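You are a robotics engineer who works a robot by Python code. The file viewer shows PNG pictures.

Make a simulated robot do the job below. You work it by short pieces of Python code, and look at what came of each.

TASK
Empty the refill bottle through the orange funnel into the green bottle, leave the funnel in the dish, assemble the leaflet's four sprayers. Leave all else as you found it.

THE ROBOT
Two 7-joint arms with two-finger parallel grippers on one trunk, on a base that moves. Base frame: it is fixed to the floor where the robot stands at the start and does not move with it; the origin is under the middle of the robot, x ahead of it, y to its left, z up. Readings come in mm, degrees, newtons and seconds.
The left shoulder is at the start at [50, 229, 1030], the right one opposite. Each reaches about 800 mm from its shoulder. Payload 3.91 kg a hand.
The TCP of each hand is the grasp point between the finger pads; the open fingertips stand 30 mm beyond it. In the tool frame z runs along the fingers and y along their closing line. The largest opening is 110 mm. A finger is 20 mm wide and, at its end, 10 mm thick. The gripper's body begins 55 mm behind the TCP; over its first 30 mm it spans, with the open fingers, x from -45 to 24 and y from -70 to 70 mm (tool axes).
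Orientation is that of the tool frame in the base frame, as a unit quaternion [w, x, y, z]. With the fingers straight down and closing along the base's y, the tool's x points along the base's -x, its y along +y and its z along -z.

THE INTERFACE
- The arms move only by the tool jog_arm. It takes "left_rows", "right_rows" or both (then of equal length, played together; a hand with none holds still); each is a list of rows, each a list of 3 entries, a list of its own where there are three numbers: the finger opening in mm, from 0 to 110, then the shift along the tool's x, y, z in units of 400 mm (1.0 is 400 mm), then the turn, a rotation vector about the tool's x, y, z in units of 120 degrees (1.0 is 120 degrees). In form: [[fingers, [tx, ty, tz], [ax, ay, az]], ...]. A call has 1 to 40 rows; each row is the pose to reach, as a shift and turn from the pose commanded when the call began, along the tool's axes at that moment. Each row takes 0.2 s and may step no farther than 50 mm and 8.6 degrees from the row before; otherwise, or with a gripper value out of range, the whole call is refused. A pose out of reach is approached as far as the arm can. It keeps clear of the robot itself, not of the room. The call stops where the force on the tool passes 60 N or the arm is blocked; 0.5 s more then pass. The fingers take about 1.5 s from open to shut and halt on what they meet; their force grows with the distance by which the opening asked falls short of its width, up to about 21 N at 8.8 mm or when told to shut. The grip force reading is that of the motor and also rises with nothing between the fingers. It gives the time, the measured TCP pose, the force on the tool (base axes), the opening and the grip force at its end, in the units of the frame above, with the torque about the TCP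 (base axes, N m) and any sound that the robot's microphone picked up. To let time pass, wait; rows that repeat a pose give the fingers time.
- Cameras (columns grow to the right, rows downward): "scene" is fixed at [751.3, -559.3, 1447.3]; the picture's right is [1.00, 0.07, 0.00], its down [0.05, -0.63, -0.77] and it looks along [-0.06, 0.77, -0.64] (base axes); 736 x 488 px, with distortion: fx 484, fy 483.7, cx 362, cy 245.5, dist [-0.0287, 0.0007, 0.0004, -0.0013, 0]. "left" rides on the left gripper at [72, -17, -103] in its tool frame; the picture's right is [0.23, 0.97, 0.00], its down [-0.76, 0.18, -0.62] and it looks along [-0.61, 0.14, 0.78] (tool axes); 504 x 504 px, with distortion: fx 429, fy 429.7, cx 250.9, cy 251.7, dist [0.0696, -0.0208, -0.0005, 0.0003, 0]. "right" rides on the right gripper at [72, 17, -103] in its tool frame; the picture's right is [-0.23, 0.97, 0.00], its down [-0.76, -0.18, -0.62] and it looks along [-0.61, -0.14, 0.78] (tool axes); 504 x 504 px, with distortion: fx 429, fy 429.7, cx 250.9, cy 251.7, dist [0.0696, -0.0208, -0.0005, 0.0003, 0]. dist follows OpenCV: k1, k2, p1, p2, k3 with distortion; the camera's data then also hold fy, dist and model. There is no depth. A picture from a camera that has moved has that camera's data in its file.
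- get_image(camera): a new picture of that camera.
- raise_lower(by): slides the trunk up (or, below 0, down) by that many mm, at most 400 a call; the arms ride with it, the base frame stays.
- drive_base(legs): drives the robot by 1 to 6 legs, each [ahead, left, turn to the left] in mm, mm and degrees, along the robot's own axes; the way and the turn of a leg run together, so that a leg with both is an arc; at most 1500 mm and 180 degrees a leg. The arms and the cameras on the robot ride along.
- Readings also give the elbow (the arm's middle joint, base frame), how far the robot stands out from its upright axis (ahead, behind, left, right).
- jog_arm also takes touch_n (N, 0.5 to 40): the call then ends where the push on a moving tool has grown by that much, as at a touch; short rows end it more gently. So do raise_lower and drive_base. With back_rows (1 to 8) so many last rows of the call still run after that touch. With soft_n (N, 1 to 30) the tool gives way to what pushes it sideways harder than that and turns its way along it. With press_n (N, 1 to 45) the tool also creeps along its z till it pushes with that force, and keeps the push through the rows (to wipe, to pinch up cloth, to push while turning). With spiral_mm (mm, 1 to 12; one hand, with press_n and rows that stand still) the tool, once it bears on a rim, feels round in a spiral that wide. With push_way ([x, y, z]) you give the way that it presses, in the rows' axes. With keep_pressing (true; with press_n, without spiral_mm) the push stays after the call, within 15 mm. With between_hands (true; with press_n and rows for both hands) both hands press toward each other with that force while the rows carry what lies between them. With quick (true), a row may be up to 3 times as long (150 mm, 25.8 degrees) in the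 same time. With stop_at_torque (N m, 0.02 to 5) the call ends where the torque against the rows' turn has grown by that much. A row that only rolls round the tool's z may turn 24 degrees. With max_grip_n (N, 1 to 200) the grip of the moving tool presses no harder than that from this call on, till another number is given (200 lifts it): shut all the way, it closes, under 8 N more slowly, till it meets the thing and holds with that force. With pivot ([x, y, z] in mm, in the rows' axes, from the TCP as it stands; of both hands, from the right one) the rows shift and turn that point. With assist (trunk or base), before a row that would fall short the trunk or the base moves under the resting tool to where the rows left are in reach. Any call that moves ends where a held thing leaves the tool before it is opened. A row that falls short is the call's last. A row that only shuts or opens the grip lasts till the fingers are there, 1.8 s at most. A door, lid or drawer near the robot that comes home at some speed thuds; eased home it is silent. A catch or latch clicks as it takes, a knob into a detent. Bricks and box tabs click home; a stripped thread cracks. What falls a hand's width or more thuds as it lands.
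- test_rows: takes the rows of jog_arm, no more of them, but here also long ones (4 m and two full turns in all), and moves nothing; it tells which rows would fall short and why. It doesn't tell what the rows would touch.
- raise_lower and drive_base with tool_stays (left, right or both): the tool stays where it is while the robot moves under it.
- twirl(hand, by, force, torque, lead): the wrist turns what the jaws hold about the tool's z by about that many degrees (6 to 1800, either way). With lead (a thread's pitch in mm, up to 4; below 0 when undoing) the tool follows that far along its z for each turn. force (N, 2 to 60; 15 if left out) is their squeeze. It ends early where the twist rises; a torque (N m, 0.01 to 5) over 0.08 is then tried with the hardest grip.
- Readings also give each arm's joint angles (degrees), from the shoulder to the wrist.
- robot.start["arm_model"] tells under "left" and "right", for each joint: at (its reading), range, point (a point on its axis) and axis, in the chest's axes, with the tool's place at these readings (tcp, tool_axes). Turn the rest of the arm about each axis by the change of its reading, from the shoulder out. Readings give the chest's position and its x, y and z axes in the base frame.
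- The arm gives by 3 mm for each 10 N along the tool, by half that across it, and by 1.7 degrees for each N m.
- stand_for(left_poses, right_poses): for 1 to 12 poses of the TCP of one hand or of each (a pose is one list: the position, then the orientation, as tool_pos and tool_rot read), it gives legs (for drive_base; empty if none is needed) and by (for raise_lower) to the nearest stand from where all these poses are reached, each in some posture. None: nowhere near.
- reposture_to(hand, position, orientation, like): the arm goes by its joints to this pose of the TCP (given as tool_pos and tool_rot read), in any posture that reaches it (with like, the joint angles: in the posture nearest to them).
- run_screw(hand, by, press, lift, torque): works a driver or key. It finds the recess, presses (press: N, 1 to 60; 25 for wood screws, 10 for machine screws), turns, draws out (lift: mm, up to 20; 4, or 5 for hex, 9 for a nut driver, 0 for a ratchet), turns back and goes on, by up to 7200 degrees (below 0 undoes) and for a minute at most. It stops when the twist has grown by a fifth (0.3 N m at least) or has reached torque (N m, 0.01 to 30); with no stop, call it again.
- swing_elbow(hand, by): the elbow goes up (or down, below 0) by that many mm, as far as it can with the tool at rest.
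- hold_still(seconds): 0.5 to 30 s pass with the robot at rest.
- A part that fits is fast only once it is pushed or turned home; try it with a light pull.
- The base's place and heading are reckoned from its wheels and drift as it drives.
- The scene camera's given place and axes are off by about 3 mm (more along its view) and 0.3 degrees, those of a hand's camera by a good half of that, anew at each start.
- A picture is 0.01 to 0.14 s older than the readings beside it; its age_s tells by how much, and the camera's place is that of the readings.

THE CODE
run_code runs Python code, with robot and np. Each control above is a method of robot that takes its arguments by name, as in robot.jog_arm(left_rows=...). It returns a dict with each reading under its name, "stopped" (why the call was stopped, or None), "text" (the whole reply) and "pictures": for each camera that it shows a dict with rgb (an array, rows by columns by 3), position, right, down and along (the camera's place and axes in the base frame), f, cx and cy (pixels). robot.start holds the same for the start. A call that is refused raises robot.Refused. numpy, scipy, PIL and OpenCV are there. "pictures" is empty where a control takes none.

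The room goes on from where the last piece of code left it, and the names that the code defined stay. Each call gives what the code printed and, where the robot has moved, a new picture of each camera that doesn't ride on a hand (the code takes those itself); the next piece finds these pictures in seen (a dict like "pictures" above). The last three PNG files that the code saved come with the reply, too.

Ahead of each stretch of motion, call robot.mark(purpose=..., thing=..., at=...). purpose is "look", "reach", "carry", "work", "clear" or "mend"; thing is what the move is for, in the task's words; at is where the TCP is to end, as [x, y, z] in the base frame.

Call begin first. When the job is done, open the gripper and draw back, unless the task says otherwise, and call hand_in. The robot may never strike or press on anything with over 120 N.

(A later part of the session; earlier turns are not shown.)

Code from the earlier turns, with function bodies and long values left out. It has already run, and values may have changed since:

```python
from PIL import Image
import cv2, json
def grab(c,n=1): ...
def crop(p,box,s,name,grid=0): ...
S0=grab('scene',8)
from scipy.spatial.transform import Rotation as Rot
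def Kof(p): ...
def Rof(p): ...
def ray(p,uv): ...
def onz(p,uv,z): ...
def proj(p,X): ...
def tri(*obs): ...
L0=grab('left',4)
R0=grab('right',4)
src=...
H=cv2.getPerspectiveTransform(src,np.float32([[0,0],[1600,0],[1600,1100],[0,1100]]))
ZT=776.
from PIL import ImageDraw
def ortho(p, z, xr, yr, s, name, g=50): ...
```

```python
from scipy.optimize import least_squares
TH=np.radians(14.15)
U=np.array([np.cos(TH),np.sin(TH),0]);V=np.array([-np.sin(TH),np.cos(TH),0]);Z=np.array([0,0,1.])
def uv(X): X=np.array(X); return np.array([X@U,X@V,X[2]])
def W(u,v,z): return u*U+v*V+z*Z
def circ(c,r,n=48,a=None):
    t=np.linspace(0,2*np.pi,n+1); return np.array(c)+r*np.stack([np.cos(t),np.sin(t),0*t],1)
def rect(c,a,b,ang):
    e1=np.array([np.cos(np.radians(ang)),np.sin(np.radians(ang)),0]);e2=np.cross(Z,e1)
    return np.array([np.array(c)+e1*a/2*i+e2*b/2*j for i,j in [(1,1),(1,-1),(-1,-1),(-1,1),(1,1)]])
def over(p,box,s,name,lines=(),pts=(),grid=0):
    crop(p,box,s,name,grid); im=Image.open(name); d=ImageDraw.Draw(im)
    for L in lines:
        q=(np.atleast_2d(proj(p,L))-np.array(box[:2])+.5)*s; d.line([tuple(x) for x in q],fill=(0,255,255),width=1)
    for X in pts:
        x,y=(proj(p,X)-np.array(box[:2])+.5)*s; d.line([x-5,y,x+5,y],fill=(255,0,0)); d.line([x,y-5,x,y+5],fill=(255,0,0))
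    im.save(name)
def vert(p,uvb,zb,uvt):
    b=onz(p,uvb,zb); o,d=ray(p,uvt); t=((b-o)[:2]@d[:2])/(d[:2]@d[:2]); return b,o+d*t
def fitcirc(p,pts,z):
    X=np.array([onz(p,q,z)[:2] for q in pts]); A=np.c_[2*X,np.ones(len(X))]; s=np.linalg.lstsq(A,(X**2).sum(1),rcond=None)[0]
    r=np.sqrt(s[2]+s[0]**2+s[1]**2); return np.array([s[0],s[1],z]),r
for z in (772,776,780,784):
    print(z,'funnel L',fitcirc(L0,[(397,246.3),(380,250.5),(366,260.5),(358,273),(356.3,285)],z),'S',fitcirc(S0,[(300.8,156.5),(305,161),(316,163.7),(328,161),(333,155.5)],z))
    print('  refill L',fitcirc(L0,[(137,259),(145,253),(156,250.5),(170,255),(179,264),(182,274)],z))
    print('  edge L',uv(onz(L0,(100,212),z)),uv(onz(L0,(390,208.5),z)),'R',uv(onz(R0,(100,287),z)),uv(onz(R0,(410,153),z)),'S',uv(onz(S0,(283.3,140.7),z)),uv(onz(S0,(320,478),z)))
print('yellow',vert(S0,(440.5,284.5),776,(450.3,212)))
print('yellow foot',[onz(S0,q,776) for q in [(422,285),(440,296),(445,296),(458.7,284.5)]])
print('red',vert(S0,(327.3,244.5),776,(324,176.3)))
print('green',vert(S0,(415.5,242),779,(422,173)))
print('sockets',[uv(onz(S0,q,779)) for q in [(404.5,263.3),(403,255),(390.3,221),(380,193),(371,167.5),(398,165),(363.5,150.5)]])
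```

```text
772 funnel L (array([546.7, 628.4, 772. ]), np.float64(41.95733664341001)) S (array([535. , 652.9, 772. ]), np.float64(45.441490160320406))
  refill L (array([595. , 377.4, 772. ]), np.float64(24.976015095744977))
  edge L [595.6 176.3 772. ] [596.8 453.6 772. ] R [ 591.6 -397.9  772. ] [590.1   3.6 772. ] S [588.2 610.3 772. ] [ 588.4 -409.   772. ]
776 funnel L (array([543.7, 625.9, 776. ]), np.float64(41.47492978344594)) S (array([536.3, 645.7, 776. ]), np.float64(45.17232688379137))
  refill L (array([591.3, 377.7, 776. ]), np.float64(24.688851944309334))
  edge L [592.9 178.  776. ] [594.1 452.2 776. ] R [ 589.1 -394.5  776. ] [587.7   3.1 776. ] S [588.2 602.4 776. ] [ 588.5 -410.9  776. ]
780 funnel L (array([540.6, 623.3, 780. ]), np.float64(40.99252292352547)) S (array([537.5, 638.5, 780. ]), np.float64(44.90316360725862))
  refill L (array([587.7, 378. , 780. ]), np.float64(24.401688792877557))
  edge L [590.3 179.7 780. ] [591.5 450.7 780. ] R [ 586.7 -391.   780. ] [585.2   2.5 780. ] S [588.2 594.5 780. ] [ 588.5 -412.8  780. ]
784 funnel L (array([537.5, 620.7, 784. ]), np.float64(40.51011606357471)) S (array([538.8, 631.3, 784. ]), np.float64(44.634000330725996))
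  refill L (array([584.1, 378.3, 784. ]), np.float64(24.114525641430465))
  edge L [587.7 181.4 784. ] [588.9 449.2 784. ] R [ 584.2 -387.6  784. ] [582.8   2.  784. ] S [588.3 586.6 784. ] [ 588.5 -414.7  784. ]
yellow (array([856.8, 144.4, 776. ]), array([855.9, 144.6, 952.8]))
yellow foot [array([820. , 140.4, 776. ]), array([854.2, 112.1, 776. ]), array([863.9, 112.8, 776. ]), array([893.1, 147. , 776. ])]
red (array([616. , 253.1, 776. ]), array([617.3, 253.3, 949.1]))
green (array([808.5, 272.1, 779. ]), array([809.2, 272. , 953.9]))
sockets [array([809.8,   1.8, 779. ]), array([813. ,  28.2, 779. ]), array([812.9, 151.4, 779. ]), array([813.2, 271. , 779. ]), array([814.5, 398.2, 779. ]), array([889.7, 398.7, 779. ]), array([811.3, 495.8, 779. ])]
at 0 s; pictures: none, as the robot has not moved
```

```python
ZT=780.
crop(S0,(430,80,520,215),10,'a.png',10)
crop(S0,(0,200,330,488),4,'b.png',20)
def ony(p,q,y):
    o,d=ray(p,q); return o+d*(y-o[1])/d[1]
print('knee',ony(S0,(178,362),0),ony(S0,(178,362),-60),ony(S0,(178,362),60),'wheel',onz(S0,(150,445),60))
print('blue',[uv(x) for x in vert(S0,(464.5,149),ZT,(470,91.5))])
def quat(R):
    q=Rot.from_matrix(R).as_quat(); return [q[3],q[0],q[1],q[2]]
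def Rq(q): return Rot.from_quat([q[1],q[2],q[3],q[0]]).as_matrix()
RD=np.diag([-1.,1,-1])
def Rz(a): return Rot.from_euler('z',a,degrees=True).as_matrix()
def Ry(a): return Rot.from_euler('y',a,degrees=True).as_matrix()
def Rx(a): return Rot.from_euler('x',a,degrees=True).as_matrix()
def ori(yaw=0,tilt=0,roll=0):
    # yaw relative to the table; tilt 0 = down, 90 = level along yaw; roll about tool z
    return Rz(np.degrees(TH)+yaw)@Ry(-tilt)@RD@Rz(roll)
print(ori(0,90))
for nm,p,R in [('socket',W(850,424,960),ori()),('tube',W(1050,300,1000),ori()),('tube45',W(1050,300,1000),ori(0,45)),('blue',W(1100,445,940),ori()),('blue60',W(1100,445,900),ori(0,60)),('gring',W(1132,318,805),ori()),('u950',W(950,300,900),ori()),('u1000',W(1000,300,900),ori())]:
    try:
        r=robot.stand_for(left_poses=[list(map(float,p))+list(map(float,quat(R)))]); print(nm,r['text'])
    except Exception as e: print(nm,e)
```

```text
knee [347.5   0.  667.5] [390.8 -60.  751.2] [304.2  60.  583.9] wheel [ 59.  129.5  60. ]
blue [array([1099.2,  453.4,  780. ]), array([1092.3,  456.3,  950.1])]
[[-0.  -0.2  1. ]
 [-0.   1.   0.2]
 [-1.   0.  -0. ]]
socket legs: [[225.0, 225.0, 0.0]]
by: 0.0
tube legs: [[375.0, 150.0, 0.0], [0.0, 0.0, -15.0]]
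by: 100.0
tube45 legs: [[300.0, 225.0, 0.0]]
by: 0.0
blue legs: [[300.0, 375.0, 0.0], [0.0, 0.0, -30.0]]
by: 100.0
blue60 legs: [[375.0, 150.0, 0.0]]
by: 0.0
gring legs: [[300.0, 375.0, 0.0], [0.0, 0.0, -60.0]]
by: 0.0
u950 legs: [[375.0, 75.0, 0.0]]
by: 0.0
u1000 legs: [[375.0, 225.0, 0.0]]
by: 0.0
at 0 s; pictures: scene, a.png, b.png
```

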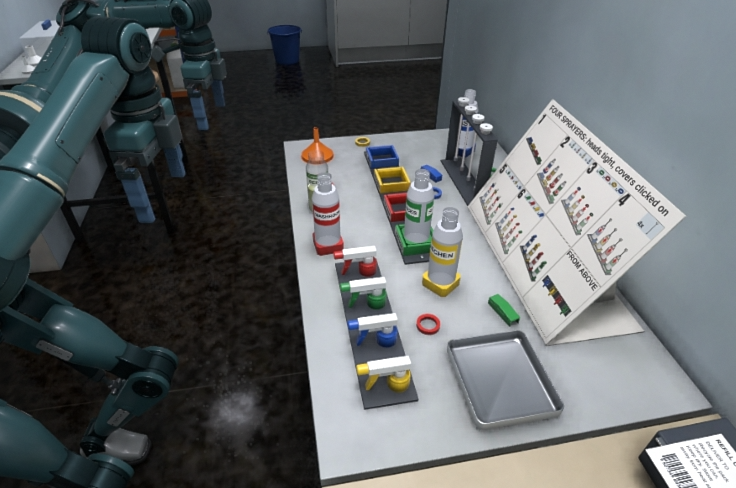

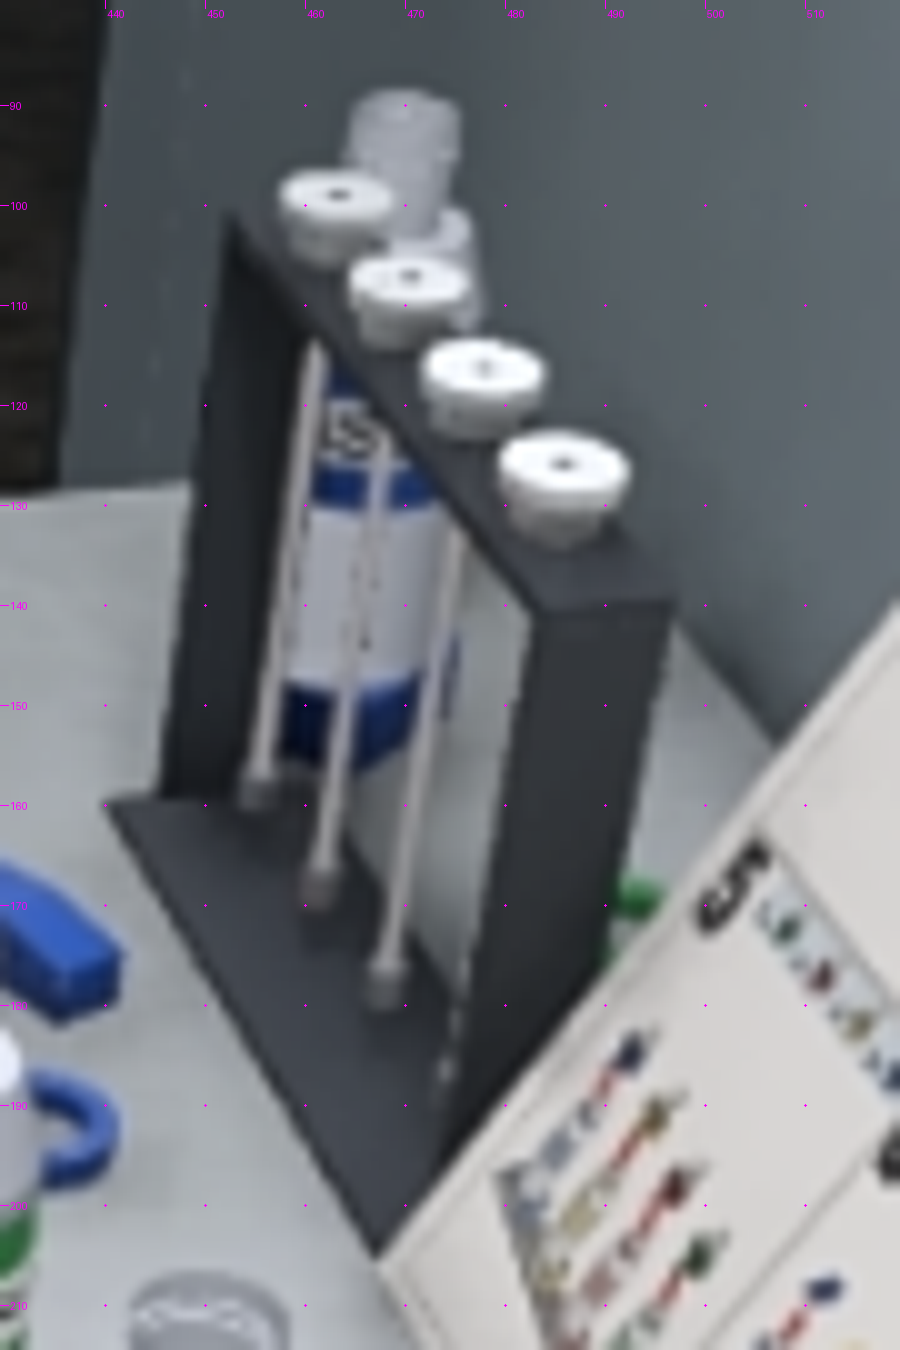

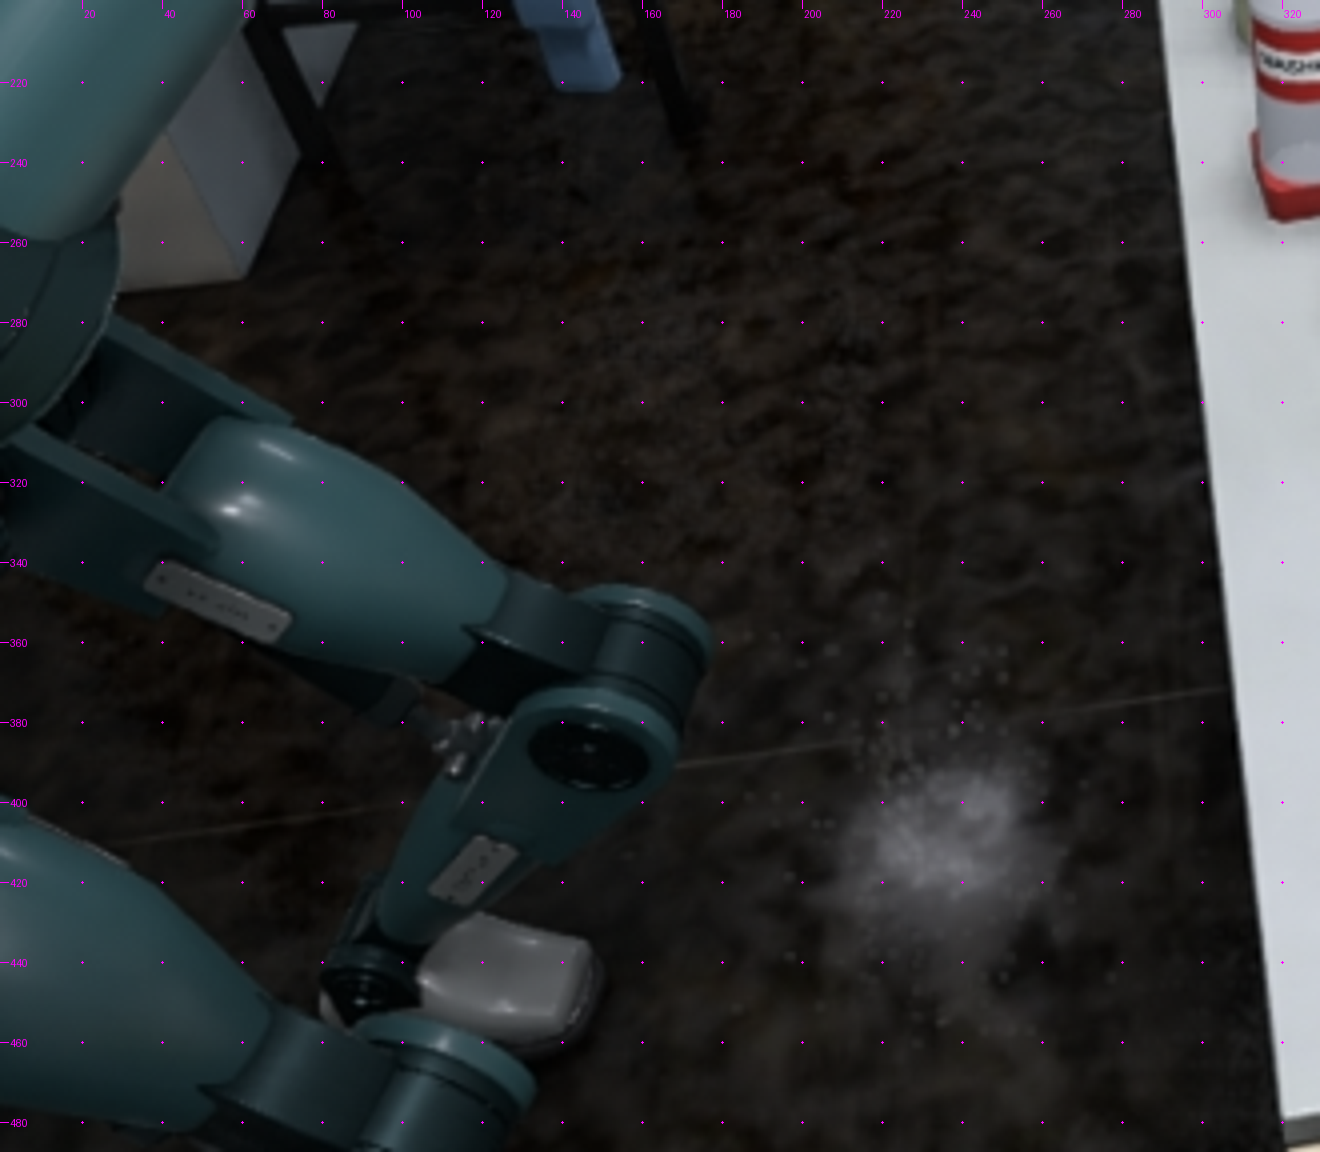

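```python
import time
AM=robot.start['arm_model']
def rodr(a,t):
    K=np.array([[0,-a[2],a[1]],[a[2],0,-a[0]],[-a[1],a[0],0]]); return np.eye(3)+np.sin(t)*K+(1-np.cos(t))*K@K
MD={}
for h in AM:
    m=AM[h]; ax=np.array(m['axis']); ax/=np.linalg.norm(ax,axis=1)[:,None]
    u_,_,v_=np.linalg.svd(np.array(m['tool_axes']).T)
    MD[h]=dict(at=np.array(m['at']),lo=np.array(m['range'])[:,0],hi=np.array(m['range'])[:,1],pt=np.array(m['point']),ax=ax,tcp=np.array(m['tcp']),R=u_@v_)
def fk(h,q):
    m=MD[h];R=np.eye(3);t=np.zeros(3);pts=[];axs=[]
    for i in range(7):
        pts.append(R@m['pt'][i]+t);axs.append(R@m['ax'][i])
        Ri=rodr(m['ax'][i],np.radians(q[i]-m['at'][i])); t=R@(m['pt'][i]-Ri@m['pt'][i])+t; R=R@Ri
    return R@m['tcp']+t,R@m['R'],np.array(pts),np.array(axs)
def ik(h,p,R,q0,it=60,w=0.02):
    m=MD[h];q=np.array(q0,float);mid=(m['lo']+m['hi'])/2;hr=(m['hi']-m['lo'])/2
    for k in range(it):
        x,Rc,pts,axs=fk(h,q); e=np.r_[(p-x)/200,Rot.from_matrix(R@Rc.T).as_rotvec()]
        J=np.vstack([np.cross(axs,x-pts).T/200,axs.T])
        Jp=J.T@np.linalg.inv(J@J.T+1e-3*np.eye(6))
        g=-((q-mid)/hr)**7*w*10*(k<it-8)
        dq=Jp@e+(np.eye(7)-Jp@J)@g
        n=np.abs(dq).max(); 
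        if n>0.3: dq*=0.3/n
        q=np.clip(q+np.degrees(dq),m['lo']+1,m['hi']-1)
        if n<2e-4: break
    x,Rc,pts,axs=fk(h,q)
    return q,np.linalg.norm(p-x)+np.degrees(np.linalg.norm(Rot.from_matrix(R@Rc.T).as_rotvec())),pts
def interp(wps,ds=40,da=10):
    out=[]
    for (p0,R0_),(p1,R1) in zip(wps[:-1],wps[1:]):
        rv=Rot.from_matrix(R0_.T@R1).as_rotvec(); n=int(max(1,np.ceil(max(np.linalg.norm(p1-p0)/ds,np.degrees(np.linalg.norm(rv))/da))))
        for i in range(1,n+1): out.append((p0+(p1-p0)*i/n,R0_@Rot.from_rotvec(rv*i/n).as_matrix(),i==n))
    return out
def simpath(h,stand,wps,q0,names=None):
    # stand=(u,v,yaw rel. table,chest z); wps in base frame
    Rb=Rz(np.degrees(TH)+stand[2]); pb=W(stand[0],stand[1],stand[3])
    x,Rc,_,_=fk(h,q0); L=[(x,Rc)]+[(Rb.T@(p-pb),Rb.T@R) for p,R in wps]; q=np.array(q0,float); worst=0;k=0
    for p,R,end in interp(L):
        q,e,pts=ik(h,p,R,q,25); worst=max(worst,e)
        if end:
            print(' ',names[k] if names else k,'err %.0f worst %.0f'%(e,worst),np.round(q),'elb',np.round(uv(Rb@pts[3]+pb)),'wr',np.round(uv(Rb@pts[5]+pb))); worst=0;k+=1
    return q
for st in [(200,100,0,1030),(250,100,0,1030),(250,50,0,1080),(300,100,0,1130)]:
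  for sg in (1,-1):
    print(st,sg)
    wps=[(W(600,450,980),ori(10,45,sg*90)),(W(600,465,850),ori(10,90,sg*179.9)),(W(676,474,840),ori(10,90,sg*179.9)),(W(676,474,1000),ori(0,90,sg*179.9)),(W(760,270,1050),ori(-15,90,sg*90)),(W(850,64,970),ori(-35,90,0))]
    simpath('left',st,wps,MD['left']['at'])
```

```text
(200, 100, 0, 1030) 1
  0 err 0 worst 0 [ 17. 107.  -3. 139.  72. -63. -24.] elb [ 242.  625. 1124.] wr [ 468.  427. 1114.]
  1 err 0 worst 52 [-20.  88. -27. 136. -51. -70. -59.] elb [ 260.  639. 1006.] wr [413. 432. 850.]
  2 err 0 worst 0 [ -5.  70. -26. 123. -44. -52. -74.] elb [258. 618. 917.] wr [489. 441. 840.]
  3 err 0 worst 0 [  5. 110. -23. 133. -26. -45. -51.] elb [ 260.  622. 1132.] wr [ 486.  474. 1000.]
  4 err 0 worst 0 [-46. 134.  41. 123.  -5. -50.  35.] elb [ 421.  543. 1176.] wr [ 576.  319. 1050.]
  5 err 203 worst 203 [-65. 146.  56.  93. -24. -41. 139.] elb [ 496.  489. 1132.] wr [ 696.  284. 1039.]
(200, 100, 0, 1030) -1
  0 err 0 worst 0 [ 19.  93.   1. 139.  68. -78. 150.] elb [ 264.  639. 1051.] wr [ 468.  427. 1114.]
  1 err 237 worst 237 [ 161.  146. -146.  143.    1.  -34.  171.] elb [186. 512. 787.] wr [420. 476. 972.]
  2 err 296 worst 297 [ 169.  146. -146.  139.   -7.  -41.  171.] elb [218. 512. 781.] wr [437. 491. 986.]
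  3 err 118 worst 202 [ 169.  146. -146.  135.   37.  -56.  171.] elb [218. 512. 781.] wr [448. 507. 975.]
  4 err 0 worst 235 [ 35.  14. -11. 123.  15. -63. 101.] elb [440. 403. 796.] wr [ 576.  319. 1050.]
  5 err 0 worst 0 [ 61.  17. -60.  86.   6. -27.  51.] elb [519. 406. 895.] wr [694. 173. 970.]
(250, 100, 0, 1030) 1
  0 err 33 worst 33 [ 43. 114. -26. 143.  76. -61. -25.] elb [ 233.  616. 1129.] wr [ 479.  443. 1124.]
  1 err 0 worst 145 [ 12.  95. -70. 142. -59. -78. -53.] elb [ 305.  639. 1039.] wr [413. 432. 850.]
  2 err 0 worst 0 [ 18.  86. -62. 131. -49. -67. -58.] elb [321. 637. 995.] wr [489. 441. 840.]
  3 err 0 worst 0 [ 31. 113. -50. 142. -30. -44. -52.] elb [ 257.  621. 1127.] wr [ 486.  474. 1000.]
  4 err 0 worst 0 [ 42.  43. -29. 134.  13. -62. -45.] elb [469. 533. 868.] wr [ 576.  319. 1050.]
  5 err 0 worst 0 [ 39.   4. -33.  99.  15. -39.  12.] elb [510. 340. 801.] wr [694. 173. 970.]
(250, 100, 0, 1030) -1
  0 err 31 worst 31 [ 53. 108. -33. 143.  75. -68. 152.] elb [ 244.  628. 1094.] wr [ 479.  443. 1123.]
  1 err 170 worst 170 [ 149.  146. -146.  143.   12.  -22.  171.] elb [183. 512. 808.] wr [453. 476. 936.]
  2 err 282 worst 282 [ 165.  146. -146.  143.   -5.  -35.  171.] elb [252. 512. 783.] wr [473. 476. 984.]
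  3 err 56 worst 204 [ 169.  146. -146.  142.   41.  -56.  171.] elb [268. 512. 781.] wr [480. 481. 992.]
  4 err 0 worst 158 [ 32.  19. -12. 134.  15. -68. 107.] elb [471. 427. 790.] wr [ 576.  319. 1050.]
  5 err 0 worst 0 [ 57.  21. -59.  99.   2. -35.  53.] elb [554. 422. 877.] wr [694. 173. 970.]
(250, 50, 0, 1080) 1
  0 err 10 worst 10 [ 49. 119. -50. 143.  64. -46. -30.] elb [ 205.  557. 1180.] wr [ 470.  432. 1116.]
  1 err 0 worst 67 [ 21.  94. -85. 129. -66. -76. -41.] elb [ 302.  590. 1081.] wr [413. 432. 850.]
  2 err 0 worst 0 [ 24.  86. -75. 119. -59. -64. -44.] elb [ 322.  587. 1043.] wr [489. 441. 840.]
  3 err 0 worst 0 [ 33. 111. -64. 133. -52. -42. -36.] elb [ 256.  575. 1165.] wr [ 486.  474. 1000.]
  4 err 0 worst 0 [ 42.  66. -43. 133.   2. -44. -19.] elb [403. 557. 986.] wr [ 576.  319. 1050.]
  5 err 0 worst 0 [ 36.  17. -37. 100.  18. -29.  18.] elb [490. 356. 847.] wr [694. 173. 970.]
(250, 50, 0, 1080) -1
  0 err 10 worst 10 [ 67. 114. -62. 143.  65. -55. 145.] elb [ 204.  570. 1132.] wr [ 470.  432. 1115.]
  1 err 140 worst 140 [ 142.  146. -146.  133.   36.   -7.  168.] elb [157. 462. 873.] wr [452. 464. 933.]
  2 err 198 worst 198 [ 158.  146. -146.  126.   22.  -15.  171.] elb [223. 462. 841.] wr [498. 490. 961.]
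  3 err 24 worst 140 [ 165.  146. -142.  133.   50.  -40.  171.] elb [250. 463. 834.] wr [ 490.  475. 1015.]
  4 err 0 worst 189 [ 21.  43. -13. 133.  16. -49. 125.] elb [401. 486. 872.] wr [ 576.  319. 1050.]
  5 err 0 worst 0 [ 51.  29. -59. 100.  -3. -26.  58.] elb [523. 413. 910.] wr [694. 173. 970.]
(300, 100, 0, 1130) 1
  0 err 160 worst 160 [ 51. 127. -66. 143.  40. -45. -11.] elb [ 222.  589. 1242.] wr [ 490.  514. 1129.]
  1 err 0 worst 185 [  5.  82. -82. 128. -75. -87. -47.] elb [ 358.  633. 1067.] wr [413. 432. 850.]
  2 err 0 worst 0 [  9.  77. -71. 120. -67. -75. -48.] elb [ 370.  627. 1044.] wr [489. 441. 840.]
  3 err 0 worst 0 [ 15. 108. -64. 142. -59. -62. -40.] elb [ 337.  629. 1211.] wr [ 486.  474. 1000.]
  4 err 0 worst 31 [ 31.  58. -46. 141. -16. -55. -17.] elb [451. 585. 986.] wr [ 576.  319. 1050.]
  5 err 0 worst 0 [ 26.  10. -41. 103.  -0. -28.  24.] elb [498. 372. 860.] wr [694. 173. 970.]
(300, 100, 0, 1130) -1
  0 err 147 worst 147 [ 90. 122. -96. 143.  47. -61. 149.] elb [ 202.  602. 1127.] wr [ 488.  513. 1108.]
  1 err 255 worst 255 [ 108.  126. -146.  137.   86.   62.  124.] elb [ 191.  587. 1062.] wr [455. 492. 955.]
  2 err 0 worst 0 [ 32.  78. -97. 120. 116.  80. 134.] elb [ 394.  627. 1056.] wr [489. 441. 840.]
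  3 err 0 worst 0 [ 37. 106. -82. 142. 121.  56. 136.] elb [ 311.  632. 1187.] wr [ 486.  474. 1000.]
  4 err 0 worst 13 [ 66.  66. -85. 141. 159.  60.   4.] elb [ 483.  604. 1073.] wr [ 576.  319. 1050.]
  5 err 0 worst 0 [ 71.  28. -97. 103. 148.  45. -74.] elb [ 617.  456. 1035.] wr [694. 173. 970.]
at 0 s; pictures: none, as the robot has not moved
```

```python
ST={'r':robot.start}
CMD={h:[np.array(robot.start[h+'_tool_pos'],float),Rq(robot.start[h+'_tool_rot']),110.] for h in ('left','right')}
def meas(h,r=None):
    r=r or ST['r']; return np.array(r[h+'_tool_pos'],float),Rq(r[h+'_tool_rot'])
def sync(h):
    CMD[h][0],CMD[h][1]=meas(h)
def ang(Ra,Rb): return np.degrees(np.linalg.norm(Rot.from_matrix(Ra.T@Rb).as_rotvec()))
def show(r,hs=('left','right')):
    ST['r']=r
    for h in hs:
        p,R=meas(h)
        print(h,'uvz',uv(p),'cmd-err',uv(p-CMD[h][0]),'%.1f deg'%ang(R,CMD[h][1]),'gap',r[h+'_finger_gap'],'gf',r[h+'_grip_force'],'F',uv(r[h+'_contact_force']),'T',r[h+'_torque'],'q',np.round(r[h+'_joint angles']),'elb',np.round(uv(r[h+'_elbow'])))
    keys=('time_s','left_','right_','trunk travel','robot x','stands out','chest ')
    print('t',r['time_s'],'stopped:',r['stopped'],'|',' / '.join(l for l in r['text'].split('\n') if not l.startswith(keys)))
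def plan(h,wps,win=0.5,start=None):
    # wps: (pos,R,opening or None,speed mm/s[,deg/s]); the opening is ordered from the start of its segment
    p0,R0_,g0=start or CMD[h]; dt=0.01; Ps=[p0];Qs=[Rot.from_matrix(R0_).as_quat()];Gs=[g0]
    for w in wps:
        p1=p0 if w[0] is None else np.array(w[0],float); R1=R0_ if w[1] is None else w[1]; g=g0 if w[2] is None else w[2]; v=w[3]; om=w[4] if len(w)>4 else 40.
        rv=Rot.from_matrix(R0_.T@R1).as_rotvec(); T=max(np.linalg.norm(p1-p0)/v,np.degrees(np.linalg.norm(rv))/om,0.02); n=int(np.ceil(T/dt))
        s=np.arange(1,n+1)/n
        Ps+=list(p0+np.outer(s,p1-p0)); Qs+=list((Rot.from_matrix(R0_)*Rot.from_rotvec(np.outer(s,rv))).as_quat()); Gs+=[g]*n
        p0,R0_,g0=p1,R1,g
    Ps=np.array(Ps);Qs=np.array(Qs)
    for i in range(1,len(Qs)):
        if Qs[i]@Qs[i-1]<0: Qs[i]*=-1
    k=max(1,int(win/dt))
    def sm(A):
        B=np.vstack([np.repeat(A[:1],k-1,0),A,np.repeat(A[-1:],k-1,0)]); C=np.vstack([np.zeros((1,A.shape[1])),np.cumsum(B,0)]); return (C[k:]-C[:-k])/k
    Ps=sm(Ps);Qs=sm(Qs);Gs=[Gs[min(1,len(Gs)-1)]]*(k//2)+Gs+[Gs[-1]]*k
    N=int(np.ceil((len(Ps)-1)*dt/0.2)); idx=np.round(np.arange(1,N+1)/N*(len(Ps)-1)).astype(int)
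    return [(Ps[i],Rot.from_quat(Qs[i]).as_matrix(),Gs[i]) for i in idx]
def torows(h,seq):
    p0,R0_,_=CMD[h]
    return [[float(g),[float(x) for x in R0_.T@(p-p0)/400],[float(x) for x in np.degrees(Rot.from_matrix(R0_.T@R).as_rotvec())/120]] for p,R,g in seq]
def test(h,wps,**kw):
    seq=plan(h,wps,**kw); n=len(seq)
    if n>40: seq=[seq[i] for i in np.round(np.linspace(0,n-1,40)).astype(int)]
    r=robot.test_rows(**{h+'_rows':torows(h,seq)}); print('test',n,'rows:',r['text']); return r
def play(seqs,quiet=False,**kw):
    n=max(len(s) for s in seqs.values())
    seqs={h:s+[s[-1]]*(n-len(s)) for h,s in seqs.items()}
    nc=int(np.ceil(n/40)); cuts=np.round(np.linspace(0,n,nc+1)).astype(int)
    for a,b in zip(cuts[:-1],cuts[1:]):
        r=robot.jog_arm(**{h+'_rows':torows(h,s[a:b]) for h,s in seqs.items()},**kw); ST['r']=r
        for h,s in seqs.items(): CMD[h]=[s[b-1][0].copy(),s[b-1][1].copy(),s[b-1][2]]
        if r['stopped']: break
    if not quiet or r['stopped']: show(r,list(seqs))
    for h in seqs:
        p,R=meas(h)
        if r['stopped'] or any(k in kw for k in('press_n','soft_n')) or np.linalg.norm(p-CMD[h][0])>6: sync(h)
    return r
def go(h,wps,win=0.5,**kw): return play({h:plan(h,wps,win)},**kw)
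def grip(h,g,n=1,**kw): return play({h:[(CMD[h][0],CMD[h][1],g)]*n},**kw)
def mark(pu,th,at): robot.mark(purpose=pu,thing=th,at=[float(x) for x in at])
def look(c,n=2,s=2,name=None):
    p=grab(c,n); crop(p,(0,0,p['rgb'].shape[1],p['rgb'].shape[0]),s,name or c+'.png',50); return p
mark('reach','orange funnel',W(610,472,1098))
r=robot.raise_lower(by=80); show(r)
t=W(260,50,0)-np.array([2.4,-2.2,0])
# one arc: the chord lies half the turn off the heading
d=Rz(-14.15/2)@t; k=np.radians(14.15/2)/np.sin(np.radians(14.15/2))
r=robot.drive_base(legs=[[float(d[0]*k),float(d[1]*k),14.15]]); ST['r']=r
for h in CMD: sync(h)
show(r); print(r['text'])
L1=look('left');R1=look('right')
```

```text
left uvz [ 443.4  322.8 1096.8] cmd-err [ 0.4 -0.9 78.6] 0.0 deg gap 110.2 gf 0.2 F [-0.7 -0.7  0.2] T [-0.01, 0.02, 0.01] q [  1. 114.  15. 106. 118. -97.  21.] elb [ 190.  477. 1239.]
right uvz [ 408.5  -84.7 1157.1] cmd-err [-0.2  0.5 78.7] 0.0 deg gap 110.1 gf 0.1 F [-1.2  0.3  0.4] T [0.0, 0.03, 0.02] q [ 109.    6.  -70.   77.  -75.  115. -102.] elb [ 272. -321. 1213.]
t 1.5 stopped: None | 
left uvz [ 604.8  474.4 1097.5] cmd-err [0. 0. 0.] 0.0 deg gap 110.2 gf 0.1 F [-0.5 -0.6  0.1] T [0.01, 0.04, 0.02] q [  1. 114.  15. 106. 118. -97.  21.] elb [ 322.  561. 1241.]
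right uvz [ 672.    71.6 1157.6] cmd-err [0. 0. 0.] 0.0 deg gap 110.1 gf 0.0 F [0.2 0.5 0.1] T [0.02, -0.01, 0.03] q [ 109.    6.  -69.   77.  -75.  115. -102.] elb [ 599. -190. 1215.]
t 3.7 stopped: None | 
time_s: 3.7
left_tool_pos: [470.5, 607.9, 1097.5]
left_tool_rot: [0.001, -0.126, 0.992, 0.0]
left_contact_force: [-0.3, -0.7, 0.1]
left_torque: [0.01, 0.04, 0.02]
left_finger_gap: 110.2
left_grip_force: 0.1
left_joint angles: [0.7, 113.9, 15.1, 106.1, 117.5, -97.4, 20.9]
left_elbow: [175.3, 622.6, 1240.9]
right_tool_pos: [634.1, 233.7, 1157.6]
right_tool_rot: [0.0, -0.125, 0.992, 0.0]
right_contact_force: [0.1, 0.5, 0.1]
right_torque: [0.02, -0.01, 0.03]
right_finger_gap: 110.1
right_grip_force: 0.0
right_joint angles: [108.7, 5.8, -69.4, 77.2, -75.3, 115.1, -101.9]
right_elbow: [627.0, -37.7, 1215.4]
trunk travel left (down, up): [-329.0, 174.0]
robot x, y, heading: [233.8, 115.6, 14.4]
stands out: [461.0, 295.0, 580.0, 309.0]
chest position: [235.5, 114.2, 1110.1]
chest axes: [[0.9687, 0.2484, -0.0002], [-0.2484, 0.9687, -0.0001], [0.0002, 0.0001, 1.0]]
at 4 s; pictures: scene, left.png, right.png
```

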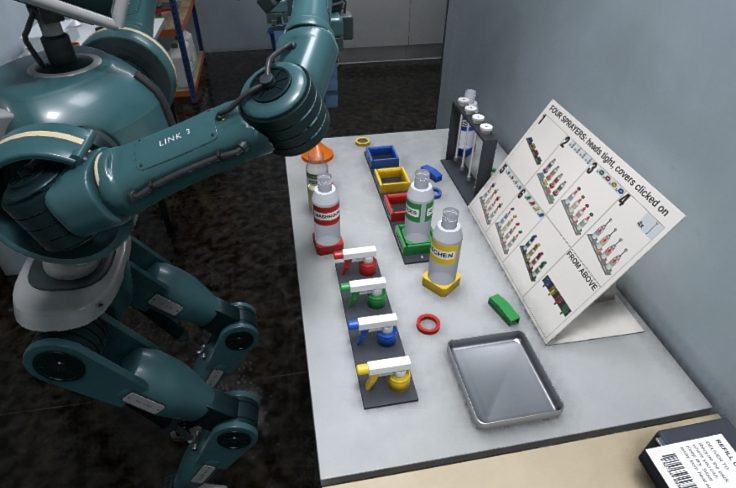

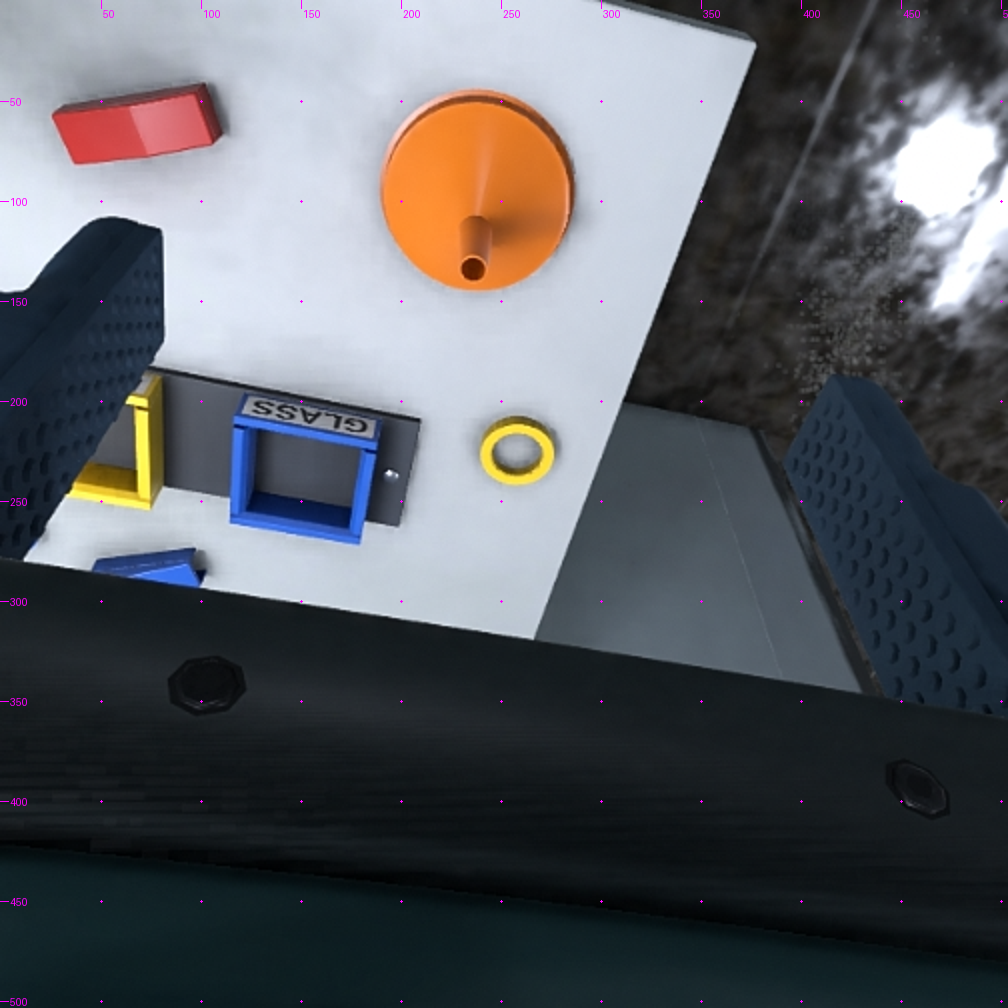

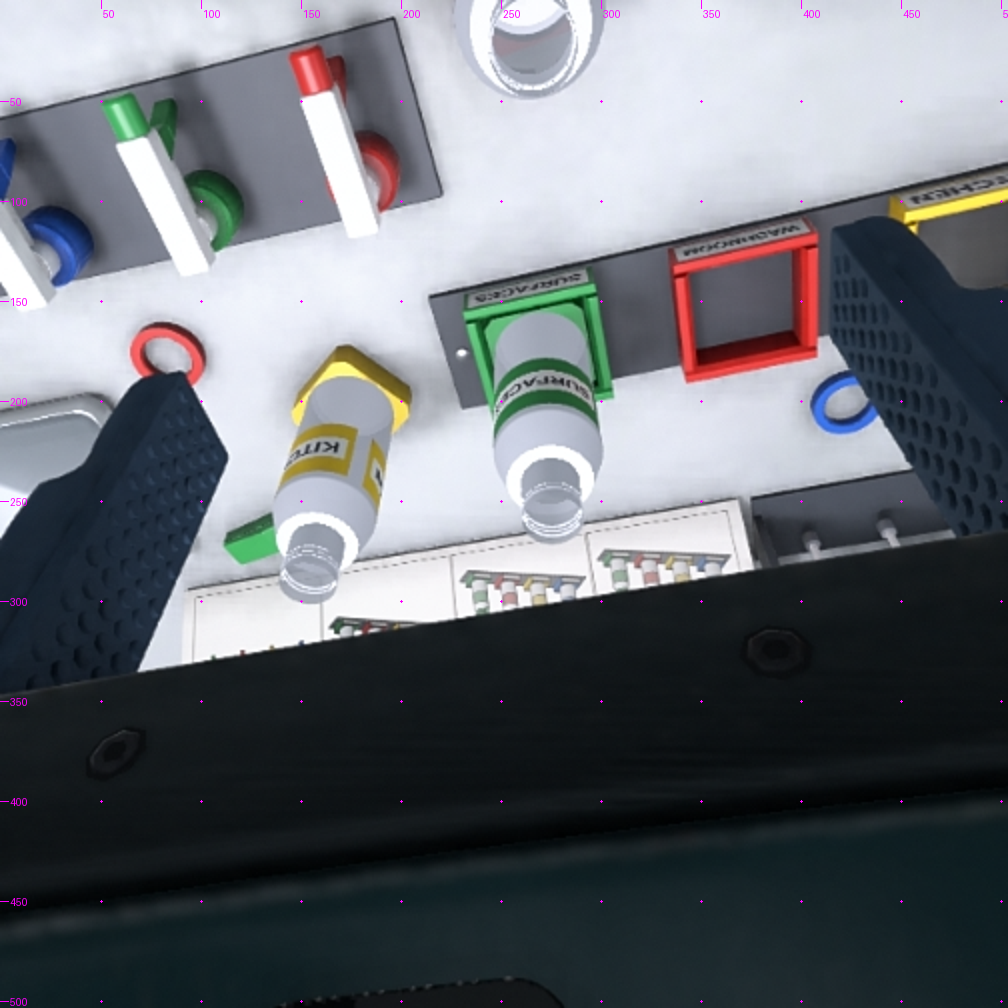

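```python
L1=grab('left',5);R1=grab('right',5)
crop(L1,(10,0,390,300),4,'a.png',20)
crop(R1,(120,120,440,310),5,'b.png',20)
crop(R1,(0,0,310,210),5,'c.png',20)
for h,p in (('left',L1),('right',R1)):
    P_,R_=meas(h); print(h,R_.T@(p['position']-P_)); print(np.round(R_.T@Rof(p),4).T.tolist())
for h,p in (('left',L0),('right',R0)):
    P_,R_=meas(h,robot.start); print(h,R_.T@(p['position']-P_)); print(np.round(R_.T@Rof(p),4).T.tolist())
```

```text
left [  72.2  -15.7 -102.2]
[[0.2256, 0.9742, -0.0013], [-0.7635, 0.176, -0.6213], [-0.6051, 0.1411, 0.7835]]
right [  71.9   17.8 -103.1]
[[-0.228, 0.9737, -0.0012], [-0.761, -0.1789, -0.6236], [-0.6074, -0.1413, 0.7817]]
left [  71.9  -16.7 -101.7]
[[0.2284, 0.9736, 0.0015], [-0.7609, 0.1795, -0.6236], [-0.6073, 0.1413, 0.7818]]
right [  74.2   17.7 -101.2]
[[-0.2282, 0.9736, 0.0009], [-0.7616, -0.1779, -0.6231], [-0.6065, -0.1429, 0.7821]]
at 4 s; pictures: a.png, b.png, c.png
```

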